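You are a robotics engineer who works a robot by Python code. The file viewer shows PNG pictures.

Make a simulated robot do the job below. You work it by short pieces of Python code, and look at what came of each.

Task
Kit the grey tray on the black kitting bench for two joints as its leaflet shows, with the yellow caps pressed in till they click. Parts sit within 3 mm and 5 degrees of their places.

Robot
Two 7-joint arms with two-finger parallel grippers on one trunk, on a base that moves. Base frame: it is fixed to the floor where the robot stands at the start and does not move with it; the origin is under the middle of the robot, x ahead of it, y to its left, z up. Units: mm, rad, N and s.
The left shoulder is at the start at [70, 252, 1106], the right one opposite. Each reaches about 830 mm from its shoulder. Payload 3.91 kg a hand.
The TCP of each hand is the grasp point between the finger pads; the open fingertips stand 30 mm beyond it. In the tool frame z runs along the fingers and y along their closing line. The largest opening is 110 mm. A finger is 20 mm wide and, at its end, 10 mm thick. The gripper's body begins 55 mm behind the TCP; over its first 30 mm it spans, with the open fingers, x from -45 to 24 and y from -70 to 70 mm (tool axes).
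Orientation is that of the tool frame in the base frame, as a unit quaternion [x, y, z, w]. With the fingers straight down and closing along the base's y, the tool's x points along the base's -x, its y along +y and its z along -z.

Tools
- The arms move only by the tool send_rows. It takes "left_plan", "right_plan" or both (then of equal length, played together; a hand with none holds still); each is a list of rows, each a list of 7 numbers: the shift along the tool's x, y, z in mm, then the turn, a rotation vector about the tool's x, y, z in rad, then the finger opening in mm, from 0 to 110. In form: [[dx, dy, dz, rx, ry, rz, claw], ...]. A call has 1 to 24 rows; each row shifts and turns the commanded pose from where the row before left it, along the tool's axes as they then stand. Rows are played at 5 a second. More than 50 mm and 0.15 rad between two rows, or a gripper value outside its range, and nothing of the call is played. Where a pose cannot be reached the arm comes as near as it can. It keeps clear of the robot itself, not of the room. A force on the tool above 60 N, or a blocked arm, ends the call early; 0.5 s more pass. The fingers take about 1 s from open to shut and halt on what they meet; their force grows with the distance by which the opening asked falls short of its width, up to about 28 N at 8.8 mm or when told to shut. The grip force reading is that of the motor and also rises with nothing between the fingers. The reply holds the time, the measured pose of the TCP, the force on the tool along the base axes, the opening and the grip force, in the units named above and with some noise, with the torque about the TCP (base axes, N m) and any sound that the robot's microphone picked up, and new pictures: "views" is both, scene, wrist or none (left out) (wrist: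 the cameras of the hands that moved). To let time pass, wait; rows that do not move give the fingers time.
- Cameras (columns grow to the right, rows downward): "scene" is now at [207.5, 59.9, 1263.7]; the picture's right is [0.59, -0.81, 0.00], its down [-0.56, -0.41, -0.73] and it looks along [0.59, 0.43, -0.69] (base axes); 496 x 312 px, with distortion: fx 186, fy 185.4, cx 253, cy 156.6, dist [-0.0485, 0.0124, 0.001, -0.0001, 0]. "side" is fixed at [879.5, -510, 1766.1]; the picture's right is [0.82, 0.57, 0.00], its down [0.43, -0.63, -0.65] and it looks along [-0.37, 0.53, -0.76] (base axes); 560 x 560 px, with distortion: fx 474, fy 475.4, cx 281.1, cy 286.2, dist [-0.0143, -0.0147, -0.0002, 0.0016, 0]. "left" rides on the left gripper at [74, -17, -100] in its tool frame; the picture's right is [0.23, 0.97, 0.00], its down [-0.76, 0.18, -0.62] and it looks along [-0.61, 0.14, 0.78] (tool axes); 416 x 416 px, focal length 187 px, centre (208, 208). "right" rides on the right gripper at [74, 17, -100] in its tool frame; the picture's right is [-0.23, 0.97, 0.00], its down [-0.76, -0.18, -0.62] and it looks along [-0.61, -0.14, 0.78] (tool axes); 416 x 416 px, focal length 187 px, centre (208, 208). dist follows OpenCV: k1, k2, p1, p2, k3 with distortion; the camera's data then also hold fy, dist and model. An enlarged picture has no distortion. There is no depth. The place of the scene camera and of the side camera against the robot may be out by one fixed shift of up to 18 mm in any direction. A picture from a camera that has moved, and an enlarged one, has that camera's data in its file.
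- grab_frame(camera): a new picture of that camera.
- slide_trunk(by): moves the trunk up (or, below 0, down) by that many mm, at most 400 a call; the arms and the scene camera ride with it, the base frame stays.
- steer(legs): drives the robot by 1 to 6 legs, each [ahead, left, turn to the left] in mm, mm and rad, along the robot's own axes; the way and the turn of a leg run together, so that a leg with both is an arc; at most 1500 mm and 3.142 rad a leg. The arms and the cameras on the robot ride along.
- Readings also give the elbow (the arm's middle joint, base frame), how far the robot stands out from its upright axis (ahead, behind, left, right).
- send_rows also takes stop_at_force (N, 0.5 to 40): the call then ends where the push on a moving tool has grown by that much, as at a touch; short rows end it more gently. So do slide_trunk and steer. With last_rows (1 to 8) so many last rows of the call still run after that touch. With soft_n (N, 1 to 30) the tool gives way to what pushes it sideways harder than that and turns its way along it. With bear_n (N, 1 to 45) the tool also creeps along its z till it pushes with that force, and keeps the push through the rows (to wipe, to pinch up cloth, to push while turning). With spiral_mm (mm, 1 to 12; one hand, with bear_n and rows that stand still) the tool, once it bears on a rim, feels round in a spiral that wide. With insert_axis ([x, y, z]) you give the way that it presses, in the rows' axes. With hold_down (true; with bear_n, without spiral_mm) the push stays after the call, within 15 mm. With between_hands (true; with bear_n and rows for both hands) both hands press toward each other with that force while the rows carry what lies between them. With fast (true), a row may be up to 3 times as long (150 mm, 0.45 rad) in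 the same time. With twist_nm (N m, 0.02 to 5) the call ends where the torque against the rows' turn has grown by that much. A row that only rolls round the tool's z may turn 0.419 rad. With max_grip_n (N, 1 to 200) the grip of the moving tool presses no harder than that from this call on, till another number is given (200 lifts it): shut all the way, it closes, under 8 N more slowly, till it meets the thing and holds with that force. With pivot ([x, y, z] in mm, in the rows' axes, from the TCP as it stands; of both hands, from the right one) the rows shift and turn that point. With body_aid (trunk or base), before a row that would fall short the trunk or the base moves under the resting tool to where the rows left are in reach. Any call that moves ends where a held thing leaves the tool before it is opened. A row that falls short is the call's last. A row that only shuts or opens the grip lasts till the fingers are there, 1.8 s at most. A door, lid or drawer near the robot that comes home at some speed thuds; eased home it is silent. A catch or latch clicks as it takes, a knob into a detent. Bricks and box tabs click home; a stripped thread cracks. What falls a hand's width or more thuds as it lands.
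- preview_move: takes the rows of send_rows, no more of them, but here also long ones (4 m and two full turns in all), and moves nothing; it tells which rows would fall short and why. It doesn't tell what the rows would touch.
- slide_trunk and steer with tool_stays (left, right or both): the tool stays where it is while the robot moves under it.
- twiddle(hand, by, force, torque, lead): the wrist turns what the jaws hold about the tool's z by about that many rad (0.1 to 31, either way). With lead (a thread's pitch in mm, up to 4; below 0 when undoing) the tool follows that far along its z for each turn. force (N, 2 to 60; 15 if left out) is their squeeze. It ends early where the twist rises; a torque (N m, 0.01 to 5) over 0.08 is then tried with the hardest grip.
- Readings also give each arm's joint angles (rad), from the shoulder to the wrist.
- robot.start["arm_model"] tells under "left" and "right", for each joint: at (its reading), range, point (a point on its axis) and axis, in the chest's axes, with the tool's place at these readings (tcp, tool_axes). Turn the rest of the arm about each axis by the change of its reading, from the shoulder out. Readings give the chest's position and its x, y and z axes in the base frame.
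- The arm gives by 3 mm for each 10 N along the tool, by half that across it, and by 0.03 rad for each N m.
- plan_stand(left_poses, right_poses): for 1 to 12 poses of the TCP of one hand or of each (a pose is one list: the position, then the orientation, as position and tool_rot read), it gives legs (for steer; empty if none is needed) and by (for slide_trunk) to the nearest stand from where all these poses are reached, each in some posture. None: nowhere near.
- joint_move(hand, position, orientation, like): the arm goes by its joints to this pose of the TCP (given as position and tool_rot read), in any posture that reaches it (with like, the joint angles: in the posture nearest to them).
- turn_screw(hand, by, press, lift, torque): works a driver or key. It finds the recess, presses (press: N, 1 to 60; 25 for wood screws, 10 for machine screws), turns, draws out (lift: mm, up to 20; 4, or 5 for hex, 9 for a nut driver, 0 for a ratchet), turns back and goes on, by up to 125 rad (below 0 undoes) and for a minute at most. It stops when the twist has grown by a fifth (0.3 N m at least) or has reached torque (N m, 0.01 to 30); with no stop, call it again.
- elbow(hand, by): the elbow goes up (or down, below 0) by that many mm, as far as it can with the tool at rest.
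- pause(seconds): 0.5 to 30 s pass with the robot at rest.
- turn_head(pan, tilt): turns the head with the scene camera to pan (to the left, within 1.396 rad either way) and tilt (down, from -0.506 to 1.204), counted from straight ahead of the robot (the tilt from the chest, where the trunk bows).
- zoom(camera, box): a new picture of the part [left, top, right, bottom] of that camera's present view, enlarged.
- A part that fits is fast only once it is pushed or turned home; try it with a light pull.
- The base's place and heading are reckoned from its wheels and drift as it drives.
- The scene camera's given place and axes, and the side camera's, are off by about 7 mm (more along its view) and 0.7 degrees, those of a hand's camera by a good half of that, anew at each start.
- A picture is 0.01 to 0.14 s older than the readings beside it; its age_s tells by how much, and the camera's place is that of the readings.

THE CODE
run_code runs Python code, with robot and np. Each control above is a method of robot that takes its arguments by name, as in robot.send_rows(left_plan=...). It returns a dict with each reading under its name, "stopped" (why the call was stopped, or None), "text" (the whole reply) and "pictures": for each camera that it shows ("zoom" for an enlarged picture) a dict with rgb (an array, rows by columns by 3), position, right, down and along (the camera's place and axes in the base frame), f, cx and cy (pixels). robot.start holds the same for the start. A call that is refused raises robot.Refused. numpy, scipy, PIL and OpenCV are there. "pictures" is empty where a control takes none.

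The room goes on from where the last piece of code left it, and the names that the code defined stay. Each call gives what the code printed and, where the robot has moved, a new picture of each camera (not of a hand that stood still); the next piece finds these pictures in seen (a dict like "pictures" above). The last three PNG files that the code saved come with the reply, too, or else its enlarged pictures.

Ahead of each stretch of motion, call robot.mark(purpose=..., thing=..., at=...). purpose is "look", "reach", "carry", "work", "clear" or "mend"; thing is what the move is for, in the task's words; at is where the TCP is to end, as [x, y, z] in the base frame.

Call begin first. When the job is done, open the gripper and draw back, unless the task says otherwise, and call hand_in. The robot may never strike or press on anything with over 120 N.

Request:
begin()

```text
The code runs in /workdir/runs/start0.
t: 0.0
left_position: [406.4, 464.4, 1139.1]
left_tool_rot: [0.0, 1.0, -0.001, 0.0]
left_contact_force: [0.4, 0.1, 0.9]
left_wrist_torque: [0.03, -0.02, 0.0]
left_grip_width: 110.0
left_grasp_force: 0.1
left_joint angles: [0.461, 2.131, 0.271, 1.751, 2.161, -1.651, 0.297]
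left_elbow: [107.6, 529.3, 1286.7]
right_position: [328.0, -346.2, 1143.7]
right_tool_rot: [0.0, 1.0, -0.001, -0.001]
right_contact_force: [0.2, -0.4, -0.9]
right_wrist_torque: [-0.02, 0.02, -0.01]
right_grip_width: 109.9
right_grasp_force: 0.1
right_joint angles: [0.634, 2.176, 0.36, 2.155, -0.806, 1.593, -2.471]
right_elbow: [76.8, -518.3, 1306.4]
trunk travel left (down, up): [-370.0, 144.0]
robot x, y, heading: [1.4, -2.3, -0.007]
stands out: [453.0, 301.0, 605.0, 601.0]
chest position: [53.1, 0.7, 1114.7]
chest axes: [[0.8718, 0.0, -0.4898], [0.0, 1.0, 0.0], [0.4898, 0.0, 0.8718]]
head pan, tilt: [0.632, 0.759]
at 0 s; pictures: scene, right, left, side
```

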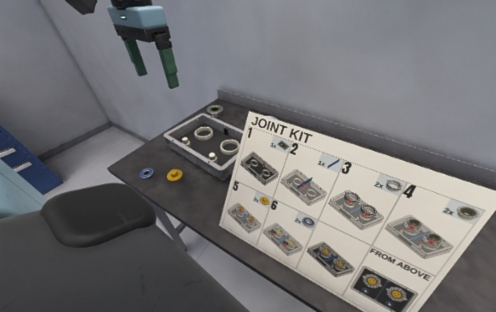

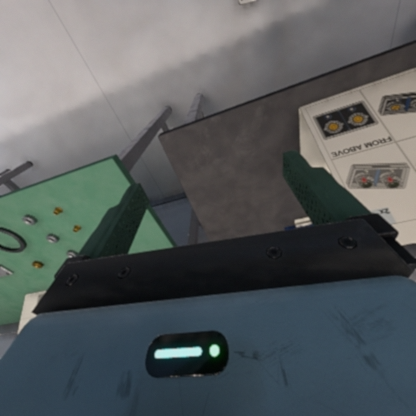

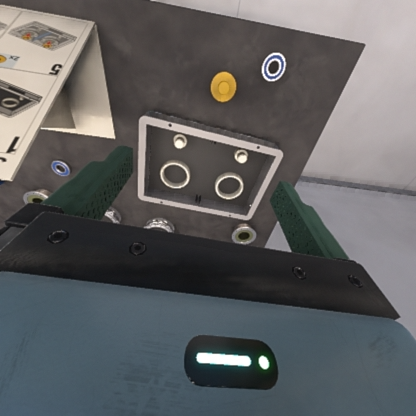

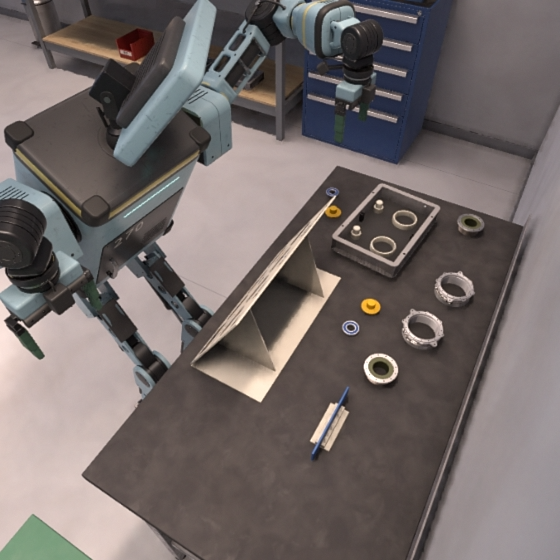

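```python
from PIL import Image
import numpy as np
def save(p,name,s=1):
    im=Image.fromarray(np.asarray(p['rgb']).astype(np.uint8))
    if s!=1: im=im.resize((int(im.width*s),int(im.height*s)),Image.LANCZOS)
    im.save(name)
r=robot.zoom(camera='scene',box=[215,105,355,245]); save(r['pictures']['zoom'],'a.png'); print(r['text'], r['pictures']['zoom']['rgb'].shape)
r=robot.zoom(camera='scene',box=[320,140,490,310]); save(r['pictures']['zoom'],'b.png')
r=robot.zoom(camera='side',box=[300,160,520,380]); save(r['pictures']['zoom'],'c.png')
print(robot.start.keys())
print(robot.start['arm_model'])
```

```text
2.17 times; it has an f, cx and cy of its own (312, 496, 3)
dict_keys(['stopped', 'text', 't', 'left_position', 'left_tool_rot', 'left_contact_force', 'left_wrist_torque', 'left_grip_width', 'left_grasp_force', 'left_joint angles', 'left_elbow', 'right_position', 'right_tool_rot', 'right_contact_force', 'right_wrist_torque', 'right_grip_width', 'right_grasp_force', 'right_joint angles', 'right_elbow', 'trunk travel left (down, up)', 'robot x, y, heading', 'stands out', 'chest position', 'chest axes', 'head pan, tilt', 'pictures', 'arm_model'])
{'left': {'at': [0.46112, 2.13157, 0.27088, 1.74969, 2.16072, -1.65021, 0.2974], 'range': [[-1.15192, 2.96706], [-0.40143, 2.56563], [-2.56563, 2.56563], [0.03491, 2.51327], [-2.86234, 2.86234], [-2.00713, 2.00713], [-3.00197, 3.00197]], 'point': [[20.0, 182.0, 0.0], [20.0, 252.0, 0.0], [-3.6, 336.5, 47.6], [-35.9, 529.6, 177.5], [39.0, 525.2, 247.7], [204.5, 464.5, 359.8], [231.4, 464.4, 311.9]], 'axis': [[0.0, -1.0, 0.0], [0.8955, 0.0, 0.445], [0.2367, -0.8468, -0.4763], [0.6028, 0.5125, -0.6116], [-0.792, 0.2908, -0.5369], [-0.2545, -0.9565, -0.1426], [-0.4904, 0.0005, 0.8715]], 'slides': [False, False, False, False, False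, False, False], 'tcp': [297.6, 464.4, 194.2], 'tool_axes': [[-0.8715, -0.0013, -0.4904], [-0.0009, 1.0, -0.0011], [0.4904, -0.0005, -0.8715]]}, 'right': {'at': [0.63425, 2.1759, 0.35884, 2.15635, -0.80634, 1.59261, -2.47121], 'range': [[-1.15192, 2.96706], [-0.40143, 2.56563], [-2.56563, 2.56563], [0.03491, 2.51327], [-2.86234, 2.86234], [-2.00713, 2.00713], [-3.00197, 3.00197]], 'point': [[20.0, -182.0, 0.0], [20.0, -252.0, 0.0], [-13.6, -334.1, 45.7], [-74.7, -519.7, 176.1], [-7.4, -475.9, 240.3], [133.1, -346.2, 324.4], [160.0, -346.2, 276.5]], 'axis': [[0.0, -1.0, 0.0], [-0.8055, 0.0, -0.5925], [-0.3371, -0.8224, 0.4582], [-0.7392, 0.5326, 0.4123], [0.6723, 0.621, 0.403], [-0.5414, 0.7837, -0.3044], [0.4901, 0.0, -0.8717]], 'slides': [False, False, False, False, False, False, False], 'tcp': [226.2, -346.2, 158.8], 'tool_axes': [[-0.8717, 0.0002, -0.4901], [0.0002, 1.0, 0.0001], [0.4901, 0.0, -0.8717]]}}
at 0 s; pictures: a.png, b.png, c.png
```

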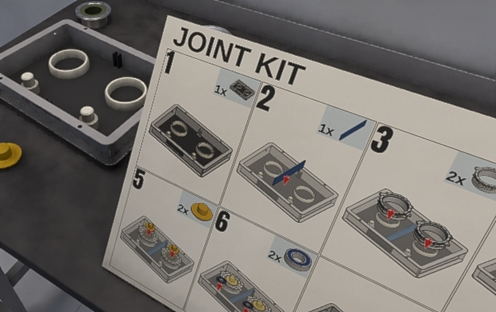

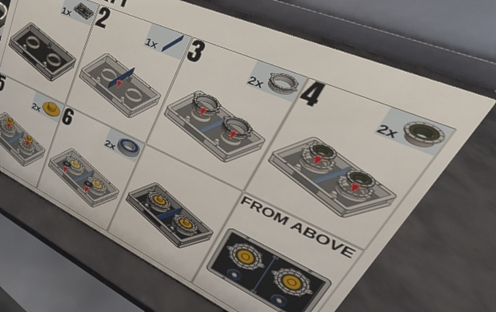

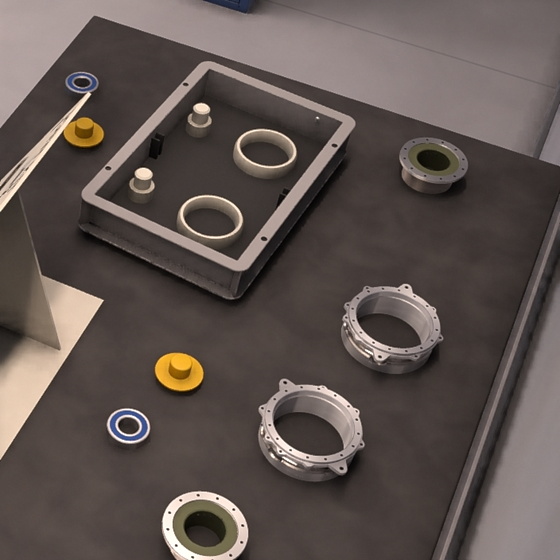

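```python
def zm(cam,cx,cy,w,name=None,s=2):
    if cam=='scene': h=w*312/496
    else: h=w
    r=robot.zoom(camera=cam,box=[cx-w/2,cy-h/2,cx+w/2,cy+h/2])
    p=r['pictures']['zoom']
    if name: save(p,name,s)
    return p
z1=zm('scene',262,160,84,'a.png'); z2=zm('scene',309,179,84,'b.png'); z3=zm('scene',365,200,84,'c.png')
print({k:v for k,v in z1.items() if k!='rgb'})
```

```text
{'position': array([ 207.5,   59.9, 1263.7]), 'right': array([ 0.59  , -0.8074,  0.    ]), 'down': array([-0.5559, -0.4062, -0.7252]), 'along': array([ 0.5855,  0.4279, -0.6885]), 'f': 1088.2, 'cx': 195.0, 'cy': 135.7, 'age_s': 0.027}
at 0 s; pictures: a.png, b.png, c.png
```

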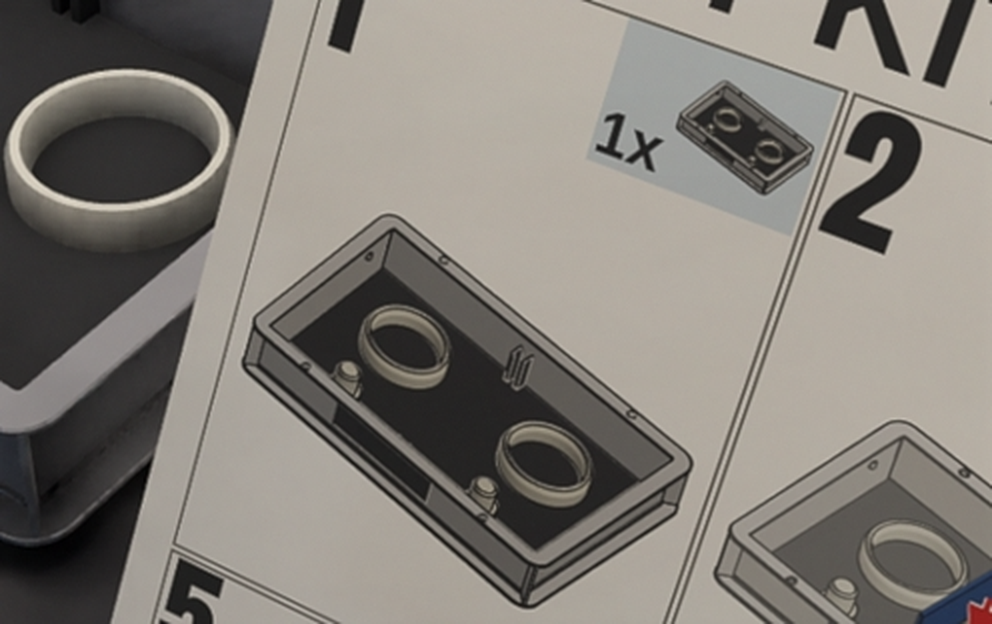

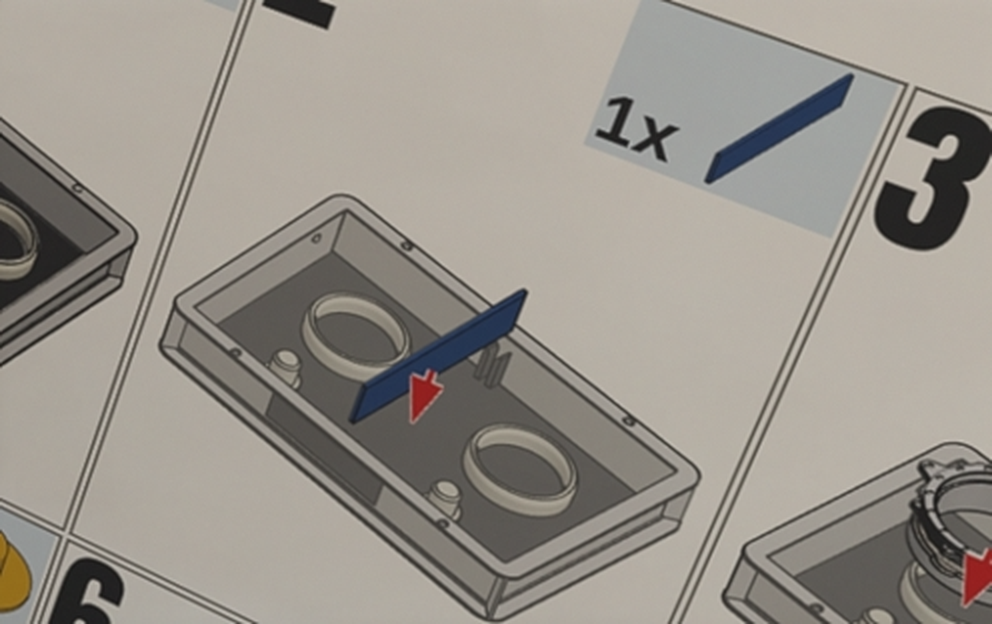

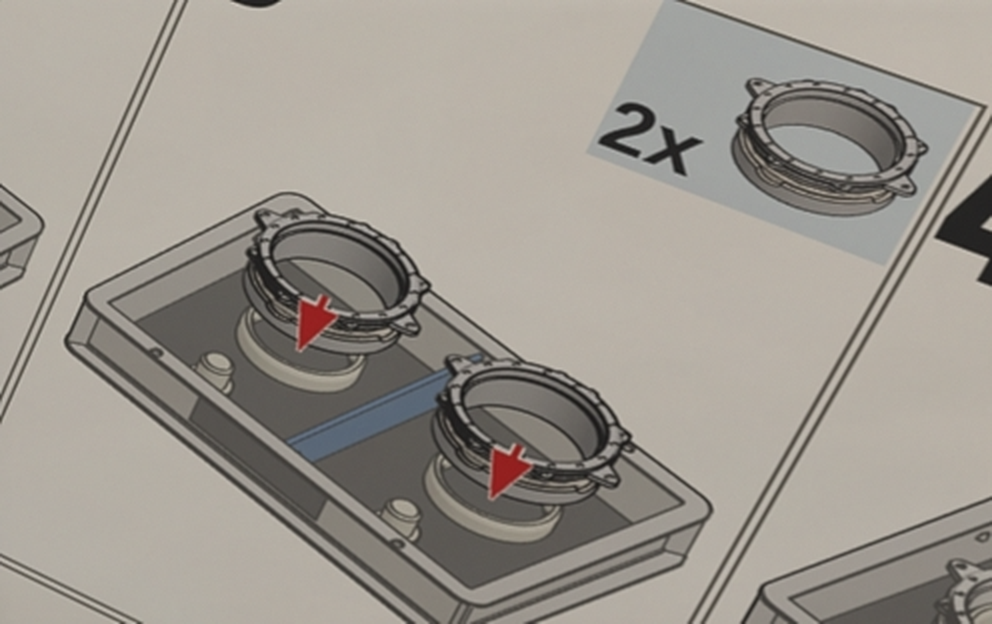

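```python
z4=zm('scene',435,230,100,'a.png'); z5=zm('scene',250,212,84,'b.png'); z6=zm('scene',290,235,84,'c.png')
```

```text
at 0 s; pictures: a.png, b.png, c.png
```

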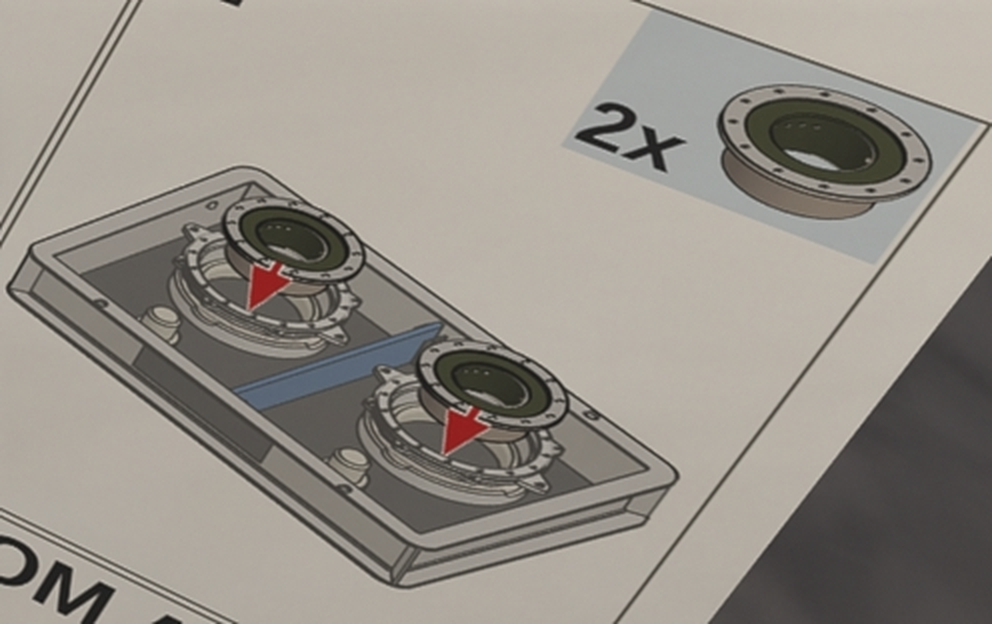

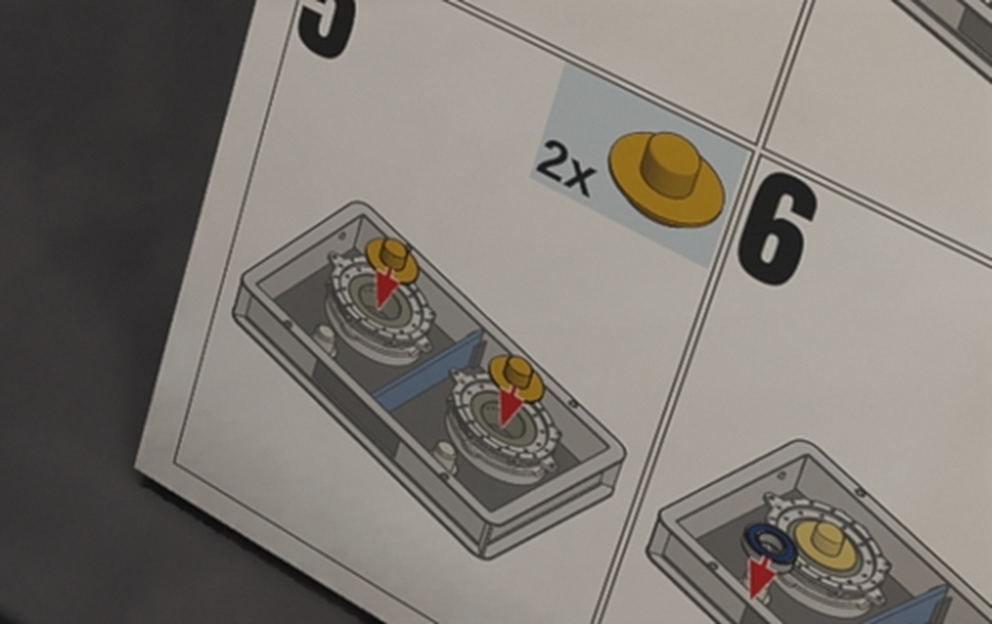

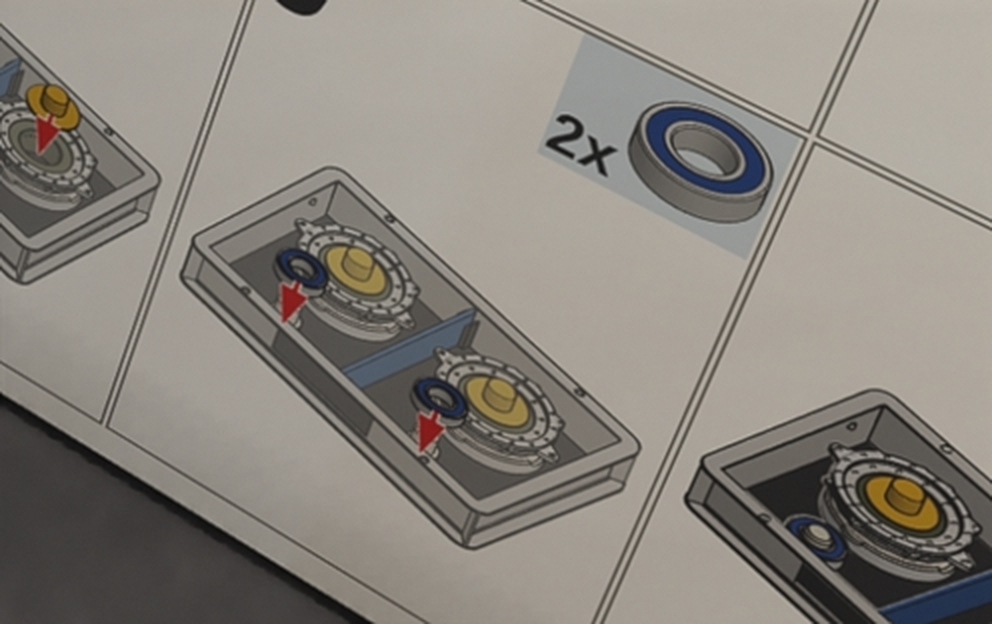

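```python
z7=zm('scene',330,260,84,'a.png'); z8=zm('scene',385,285,84,'b.png'); z9=zm('right',345,122,70,'c.png')
```

```text
at 0 s; pictures: a.png, b.png, c.png
```

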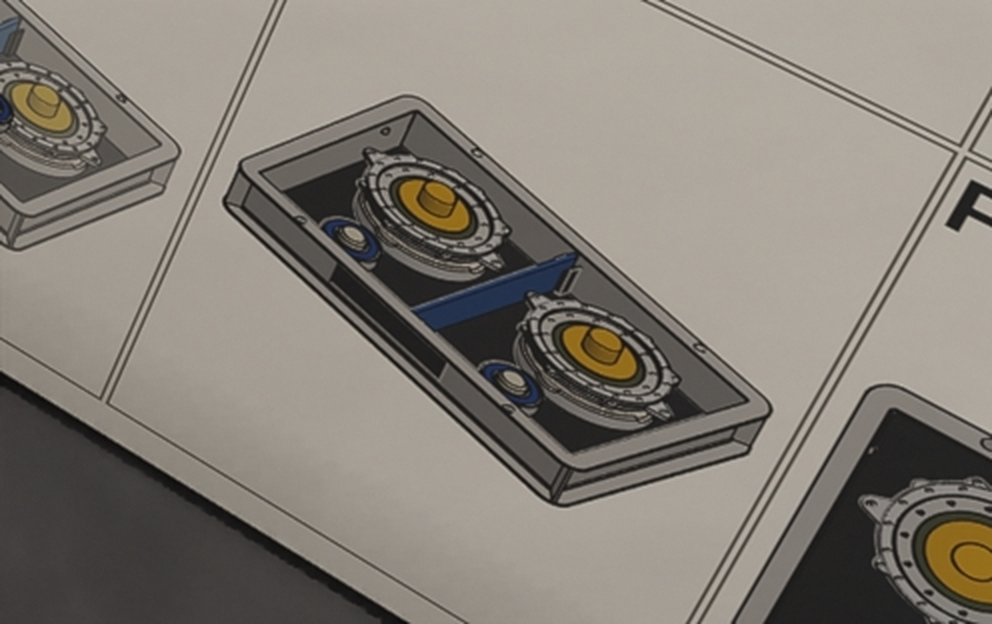

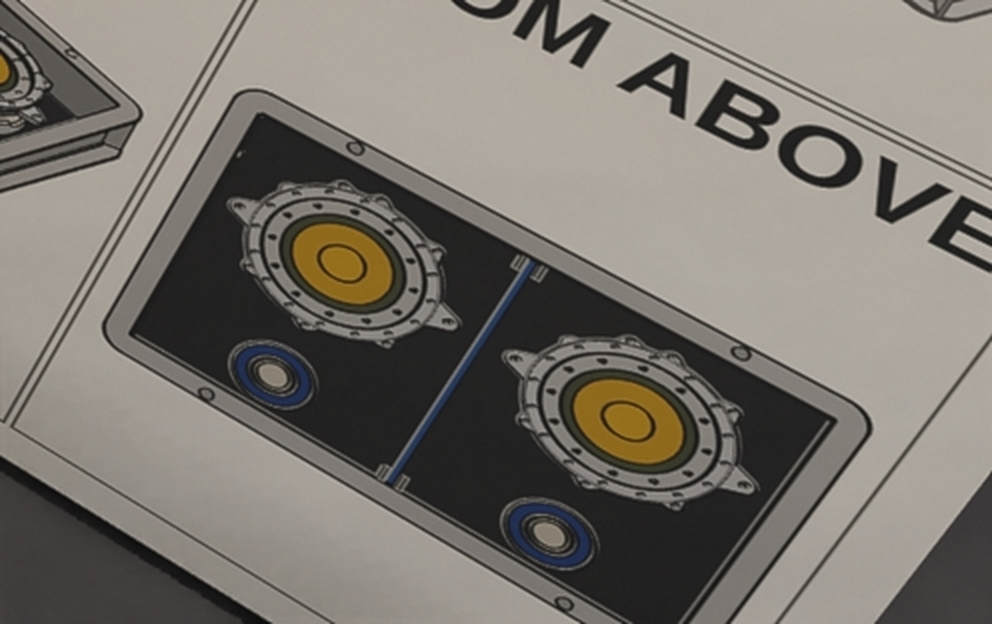

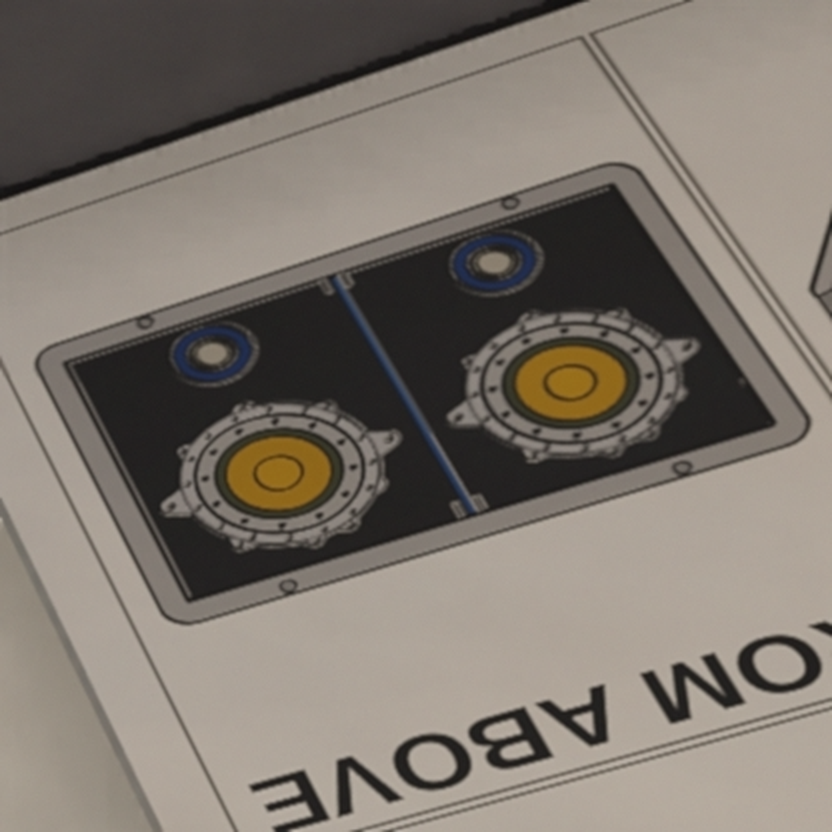

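```python
s1=zm('side',438,308,94,'a.png'); s2=zm('side',345,400,130,'b.png'); s3=zm('side',385,230,120,'c.png')
print({k:v for k,v in s1.items() if k!='rgb'})
print({k:v for k,v in robot.start['pictures']['side'].items() if k!='rgb'})
```

```text
{'position': array([ 879.5, -510. , 1766.1]), 'right': array([0.8231, 0.568 , 0.    ]), 'down': array([ 0.4327, -0.627 , -0.6477]), 'along': array([-0.3679,  0.5331, -0.7619]), 'f': 2814.0, 'cx': -652.1, 'cy': 150.2, 'age_s': 0.057}
{'position': array([ 879.5, -510. , 1766.1]), 'right': array([0.8231, 0.568 , 0.    ]), 'down': array([ 0.4327, -0.627 , -0.6477]), 'along': array([-0.3679,  0.5331, -0.7619]), 'f': 474.0, 'cx': 281.1, 'cy': 286.2, 'fy': 475.4, 'dist': array([-0.0143, -0.0147, -0.0002,  0.0016,  0.    ]), 'model': 'radial', 'age_s': 0.057}
at 0 s; pictures: a.png, b.png, c.png
```

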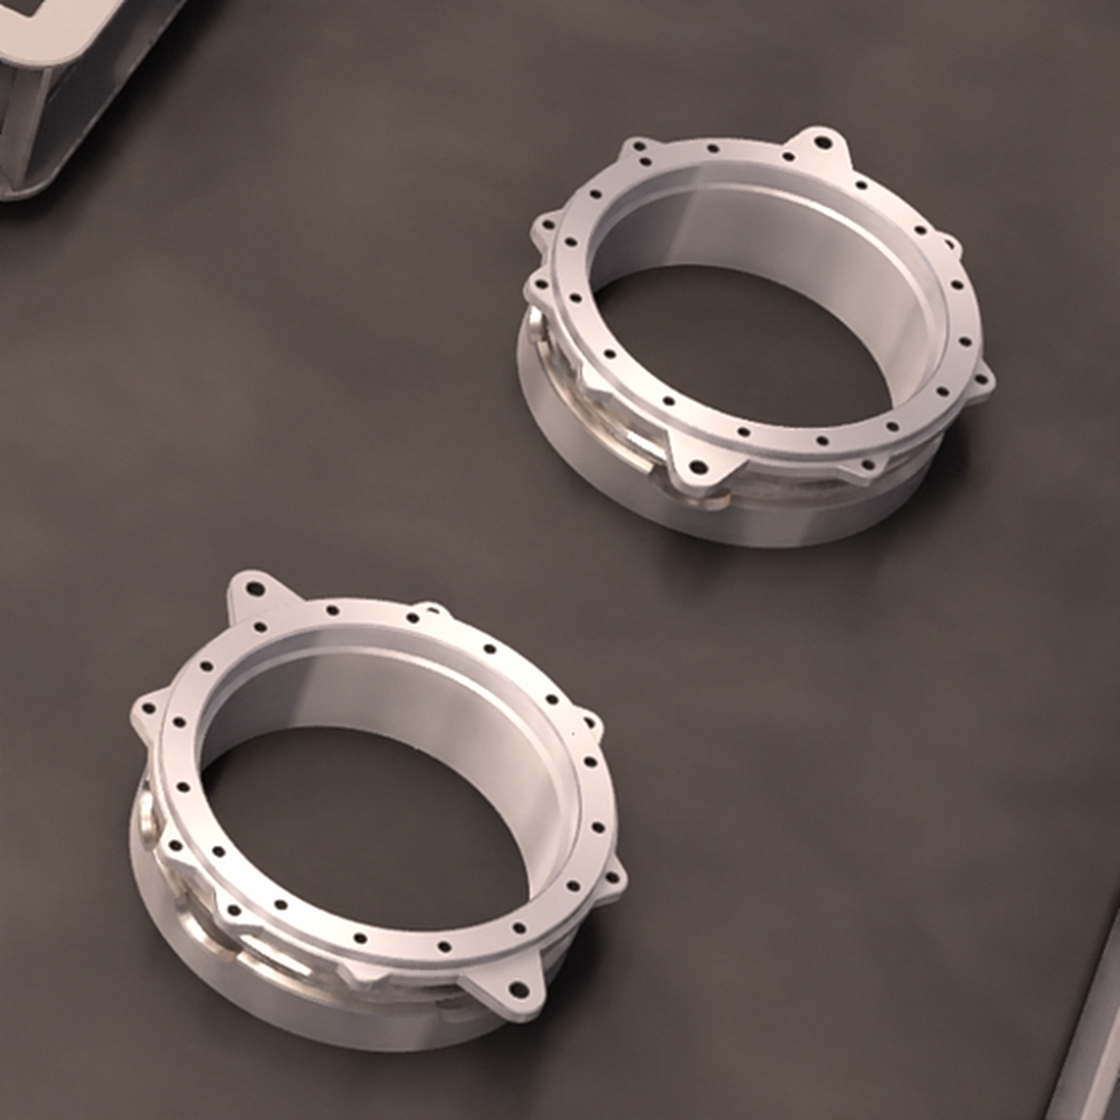

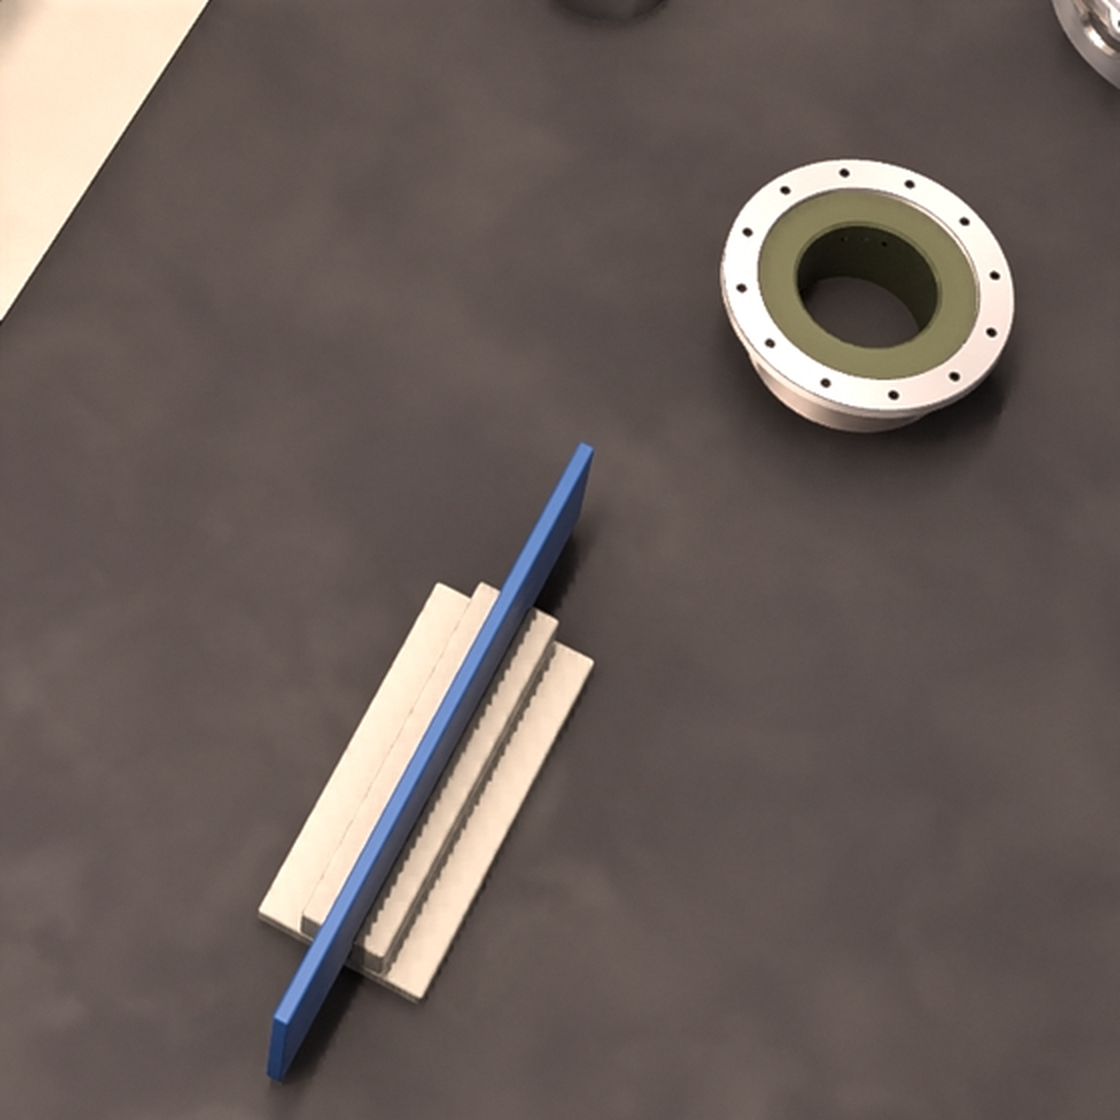

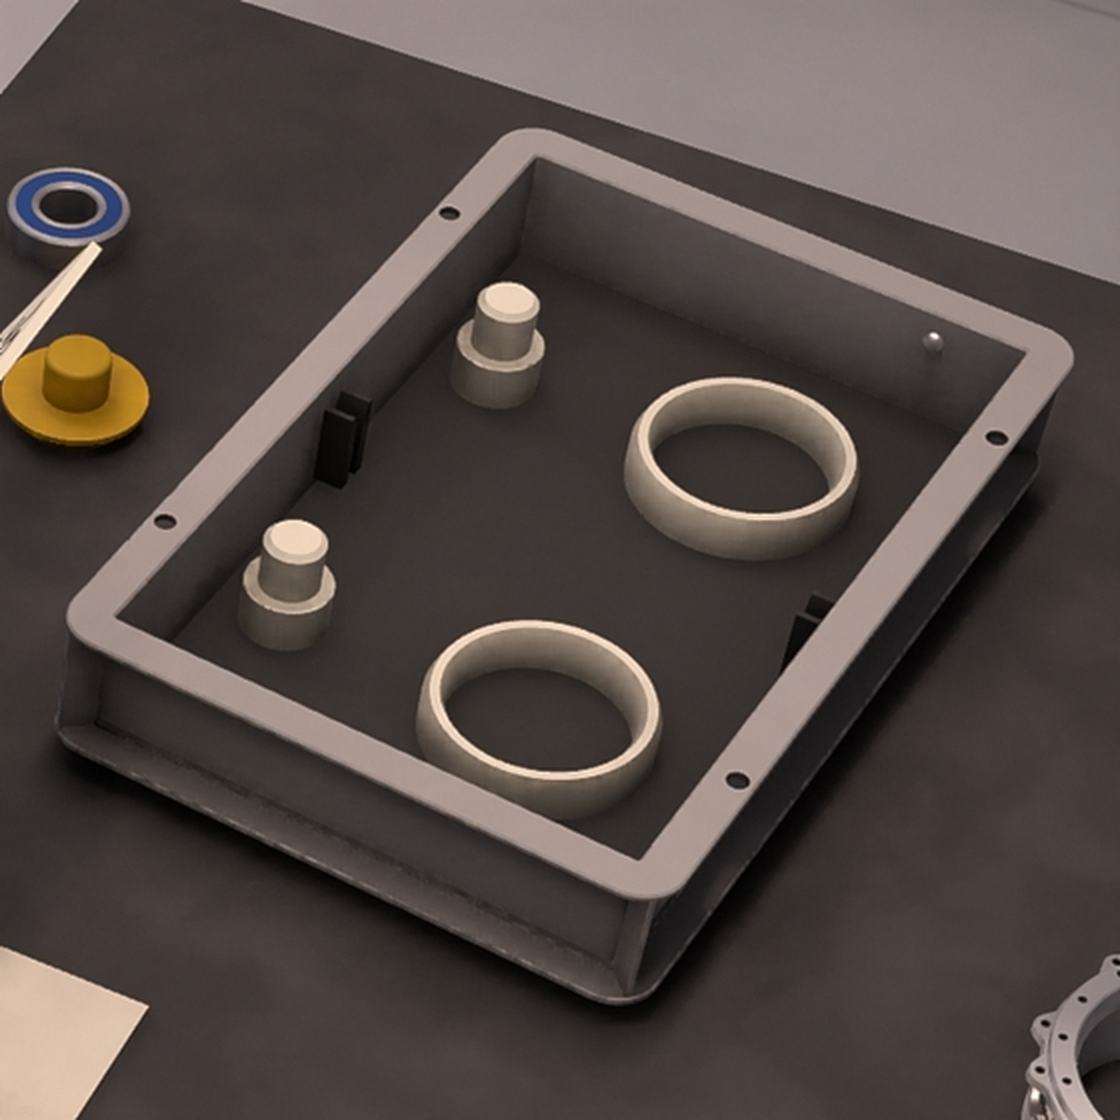

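```python
l1=zm('left',210,165,160,'a.png',2.5); h1=zm('scene',195,143,130,'b.png'); l2=zm('left',100,200,170,'c.png',2.5)
for p in (l1,h1,l2): print({k:v for k,v in p.items() if k!='rgb'})
```

```text
{'position': array([ 333.5,  446.5, 1239.4]), 'right': array([-2.283e-01,  9.736e-01, -1.000e-04]), 'down': array([0.7607, 0.1784, 0.624 ]), 'along': array([ 0.6076,  0.1425, -0.7814]), 'f': 487.0, 'cx': 202.8, 'cy': 319.8, 'age_s': 0.036}
{'position': array([ 207.5,   59.9, 1263.7]), 'right': array([ 0.59  , -0.8074,  0.    ]), 'down': array([-0.5559, -0.4062, -0.7252]), 'along': array([ 0.5855,  0.4279, -0.6885]), 'f': 690.7, 'cx': 468.6, 'cy': 208.2, 'age_s': 0.027}
{'position': array([ 333.5,  446.5, 1239.4]), 'right': array([-2.283e-01,  9.736e-01, -1.000e-04]), 'down': array([0.7607, 0.1784, 0.624 ]), 'along': array([ 0.6076,  0.1425, -0.7814]), 'f': 458.3, 'cx': 472.3, 'cy': 227.6, 'age_s': 0.036}
at 0 s; pictures: a.png, b.png, c.png
```

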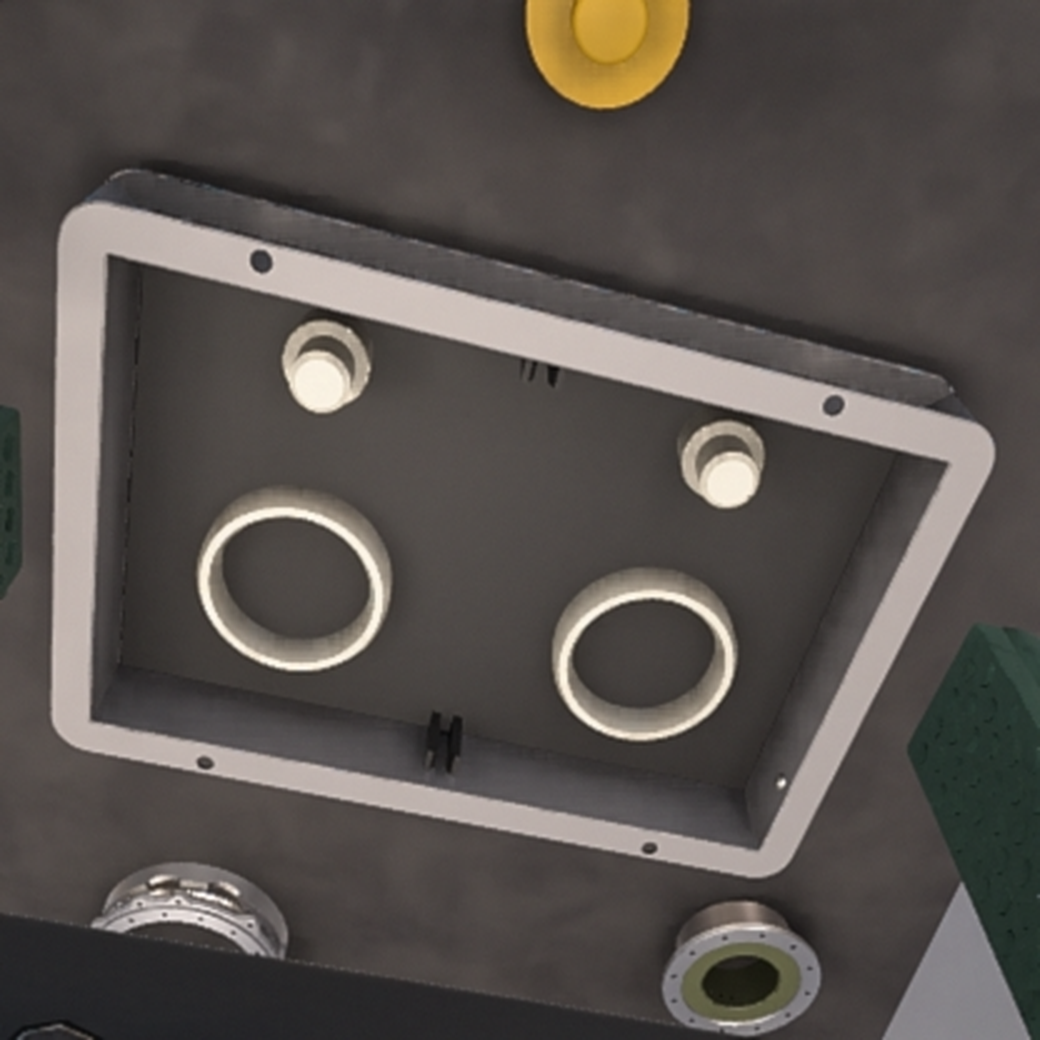

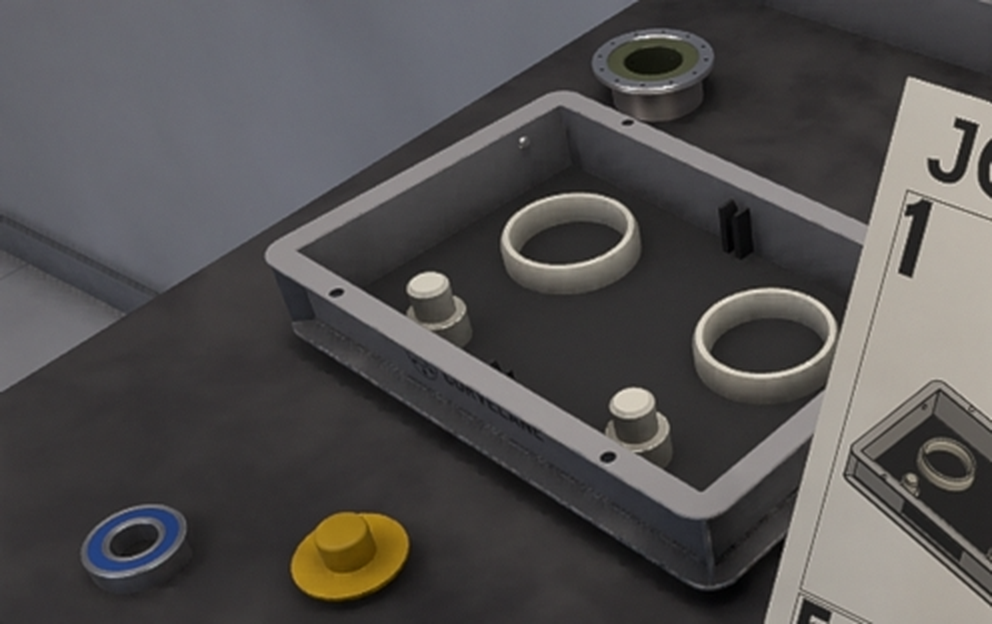

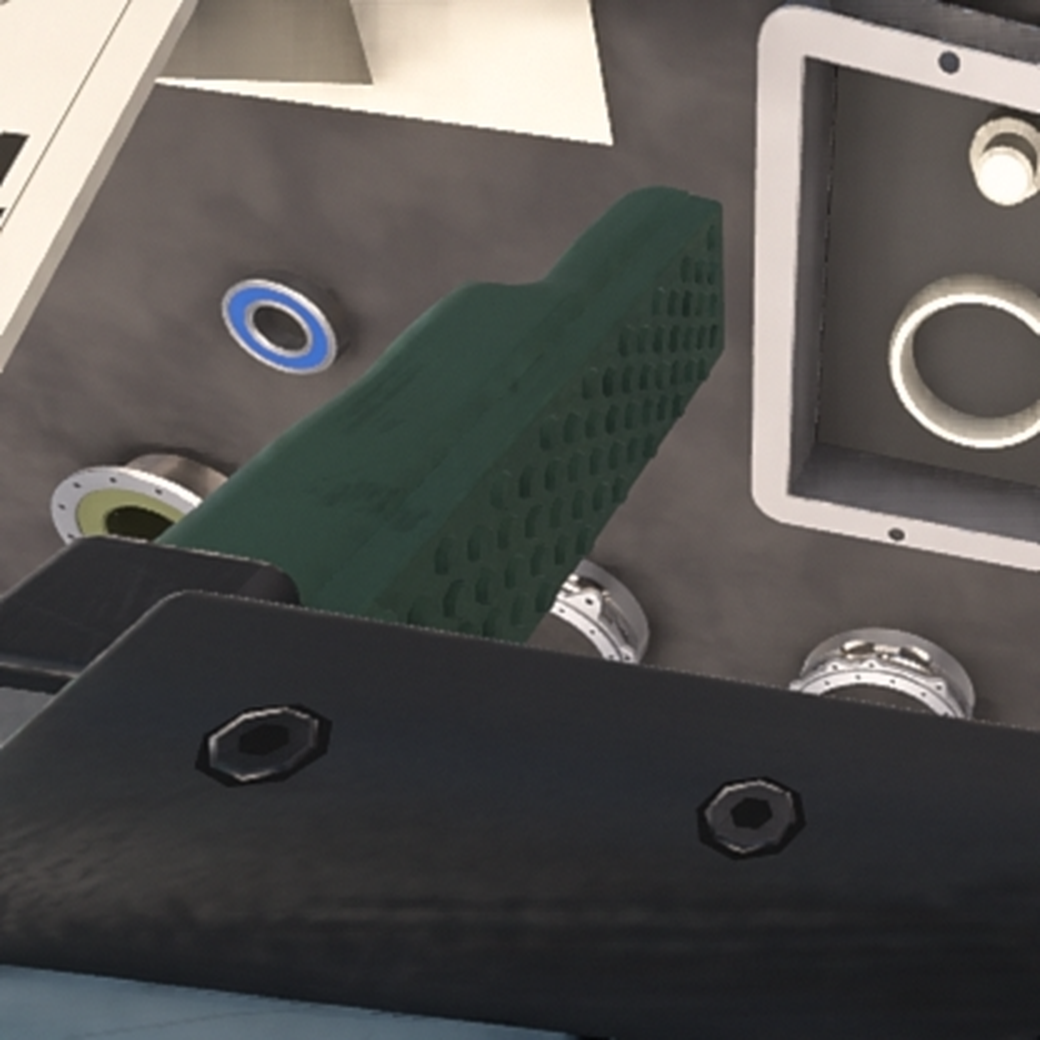

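```python
np.set_printoptions(precision=2,suppress=True,linewidth=160)
def ray(p,u,v,s=1):
    u/=s; v/=s
    d=p['along']+p['right']*(u-p['cx'])/p['f']+p['down']*(v-p['cy'])/p.get('fy',p['f'])
    return np.array(p['position'],float), d/np.linalg.norm(d)
def tri(rs):
    A=np.zeros((3,3));b=np.zeros(3)
    for o,d in rs:
        M=np.eye(3)-np.outer(d,d);A+=M;b+=M@o
    x=np.linalg.solve(A,b)
    return x,[round(float(np.linalg.norm(np.cross(x-o,d))),1) for o,d in rs]
def onz(r,z):
    o,d=r; return o+d*(z-o[2])/d[2]
def proj(p,X,s=1):
    X=np.asarray(X,float)-p['position']
    z=X@p['along']
    return np.stack([p['cx']+p['f']*(X@p['right'])/z,p['cy']+p.get('fy',p['f'])*(X@p['down'])/z],-1)*s
obs={
'hole_nl':((833,405),(336,292.5),(450,213)),
'hole_nr':((261,261),(608,457),(165,521)),
'hole_fl':((649,848),(627,122.5),(997,437)),
'hole_fr':((205,763),None,(737,780)),
'pegL':((728,483),(428,283),(509,299)),
'pegR':((320,386),(632,401),(296,538)),
'ringL':((644,665),(570,229),(746,448)),
'ringR':((294,588),(766,330),(542,700)),
'c_nl':((948,463),(297,252),(536,155)),
'c_nr':((107,253),(703,492),(116,617)),
'c_fl':((759,851),(564,106),(1028,349)),
'c_fr':((90,720),None,(641,860)),
}
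for k,(a,b,c) in obs.items():
    rs=[ray(l1,*a,2.5),ray(s3,*c,2)]
    x2,e2=tri(rs)
    if b: rs.append(ray(h1,*b,2))
    x,e=tri(rs); print(k,x,e,x2,e2)
```

```text
hole_nl [454.57 586.55 856.91] [6.6, 5.6, 3.7] [455.52 586.   854.39] [5.7, 5.7]
hole_nr [452.13 403.22 859.89] [6.5, 6.4, 2.6] [453.08 401.94 859.09] [6.3, 6.3]
hole_fl [645.35 585.68 856.17] [5.6, 4.2, 4.8] [647.32 583.24 856.03] [4.1, 4.1]
hole_fr [643.96 399.63 858.58] [5.1, 5.1] [643.96 399.63 858.58] [5.1, 5.1]
pegL [488.54 563.88 852.26] [6.1, 5.2, 3.6] [489.72 562.82 850.64] [5.3, 5.3]
pegR [486.56 424.85 853.97] [5.9, 5.9, 2.9] [487.77 423.37 853.47] [5.7, 5.7]
ringL [575.54 563.41 833.17] [6.4, 5.0, 4.2] [576.98 561.89 831.61] [5.3, 5.3]
ringR [573.02 424.82 834.23] [6.7, 5.6, 3.9] [574.32 422.91 832.82] [5.7, 5.7]
c_nl [464.08 631.69 855.06] [5.8, 4.7, 3.4] [464.92 631.4  852.75] [5.0, 5.0]
c_nr [460.72 358.76 859.58] [6.7, 6.7, 2.2] [461.52 357.54 859.  ] [6.6, 6.6]
c_fl [637.64 630.58 854.93] [4.6, 3.8, 3.0] [638.84 628.98 855.12] [3.9, 3.9]
c_fr [634.36 355.5  858.15] [5.9, 5.9] [634.36 355.5  858.15] [5.9, 5.9]
at 0 s; pictures: none, as the robot has not moved
```

```python
sf=zm('side',280,280,560,'a.png',2); hf=zm('scene',248,156,496,'b.png',2.5); lf=zm('left',208,208,416,'c.png',2.5)
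for p in (sf,hf,lf): print({k:v for k,v in p.items() if k!='rgb'})
```

```text
{'position': array([ 879.5, -510. , 1766.1]), 'right': array([0.82, 0.57, 0.  ]), 'down': array([ 0.43, -0.63, -0.65]), 'along': array([-0.37,  0.53, -0.76]), 'f': 465.3, 'cx': 282.2, 'cy': 286.1, 'age_s': 0.057}
{'position': array([ 207.5,   59.9, 1263.7]), 'right': array([ 0.59, -0.81,  0.  ]), 'down': array([-0.56, -0.41, -0.73]), 'along': array([ 0.59,  0.43, -0.69]), 'f': 177.2, 'cx': 252.7, 'cy': 157.0, 'age_s': 0.027}
{'position': array([ 333.5,  446.5, 1239.4]), 'right': array([-0.23,  0.97, -0.  ]), 'down': array([0.76, 0.18, 0.62]), 'along': array([ 0.61,  0.14, -0.78]), 'f': 187.3, 'cx': 208.0, 'cy': 208.0, 'age_s': 0.036}
at 0 s; pictures: a.png, b.png, c.png
```

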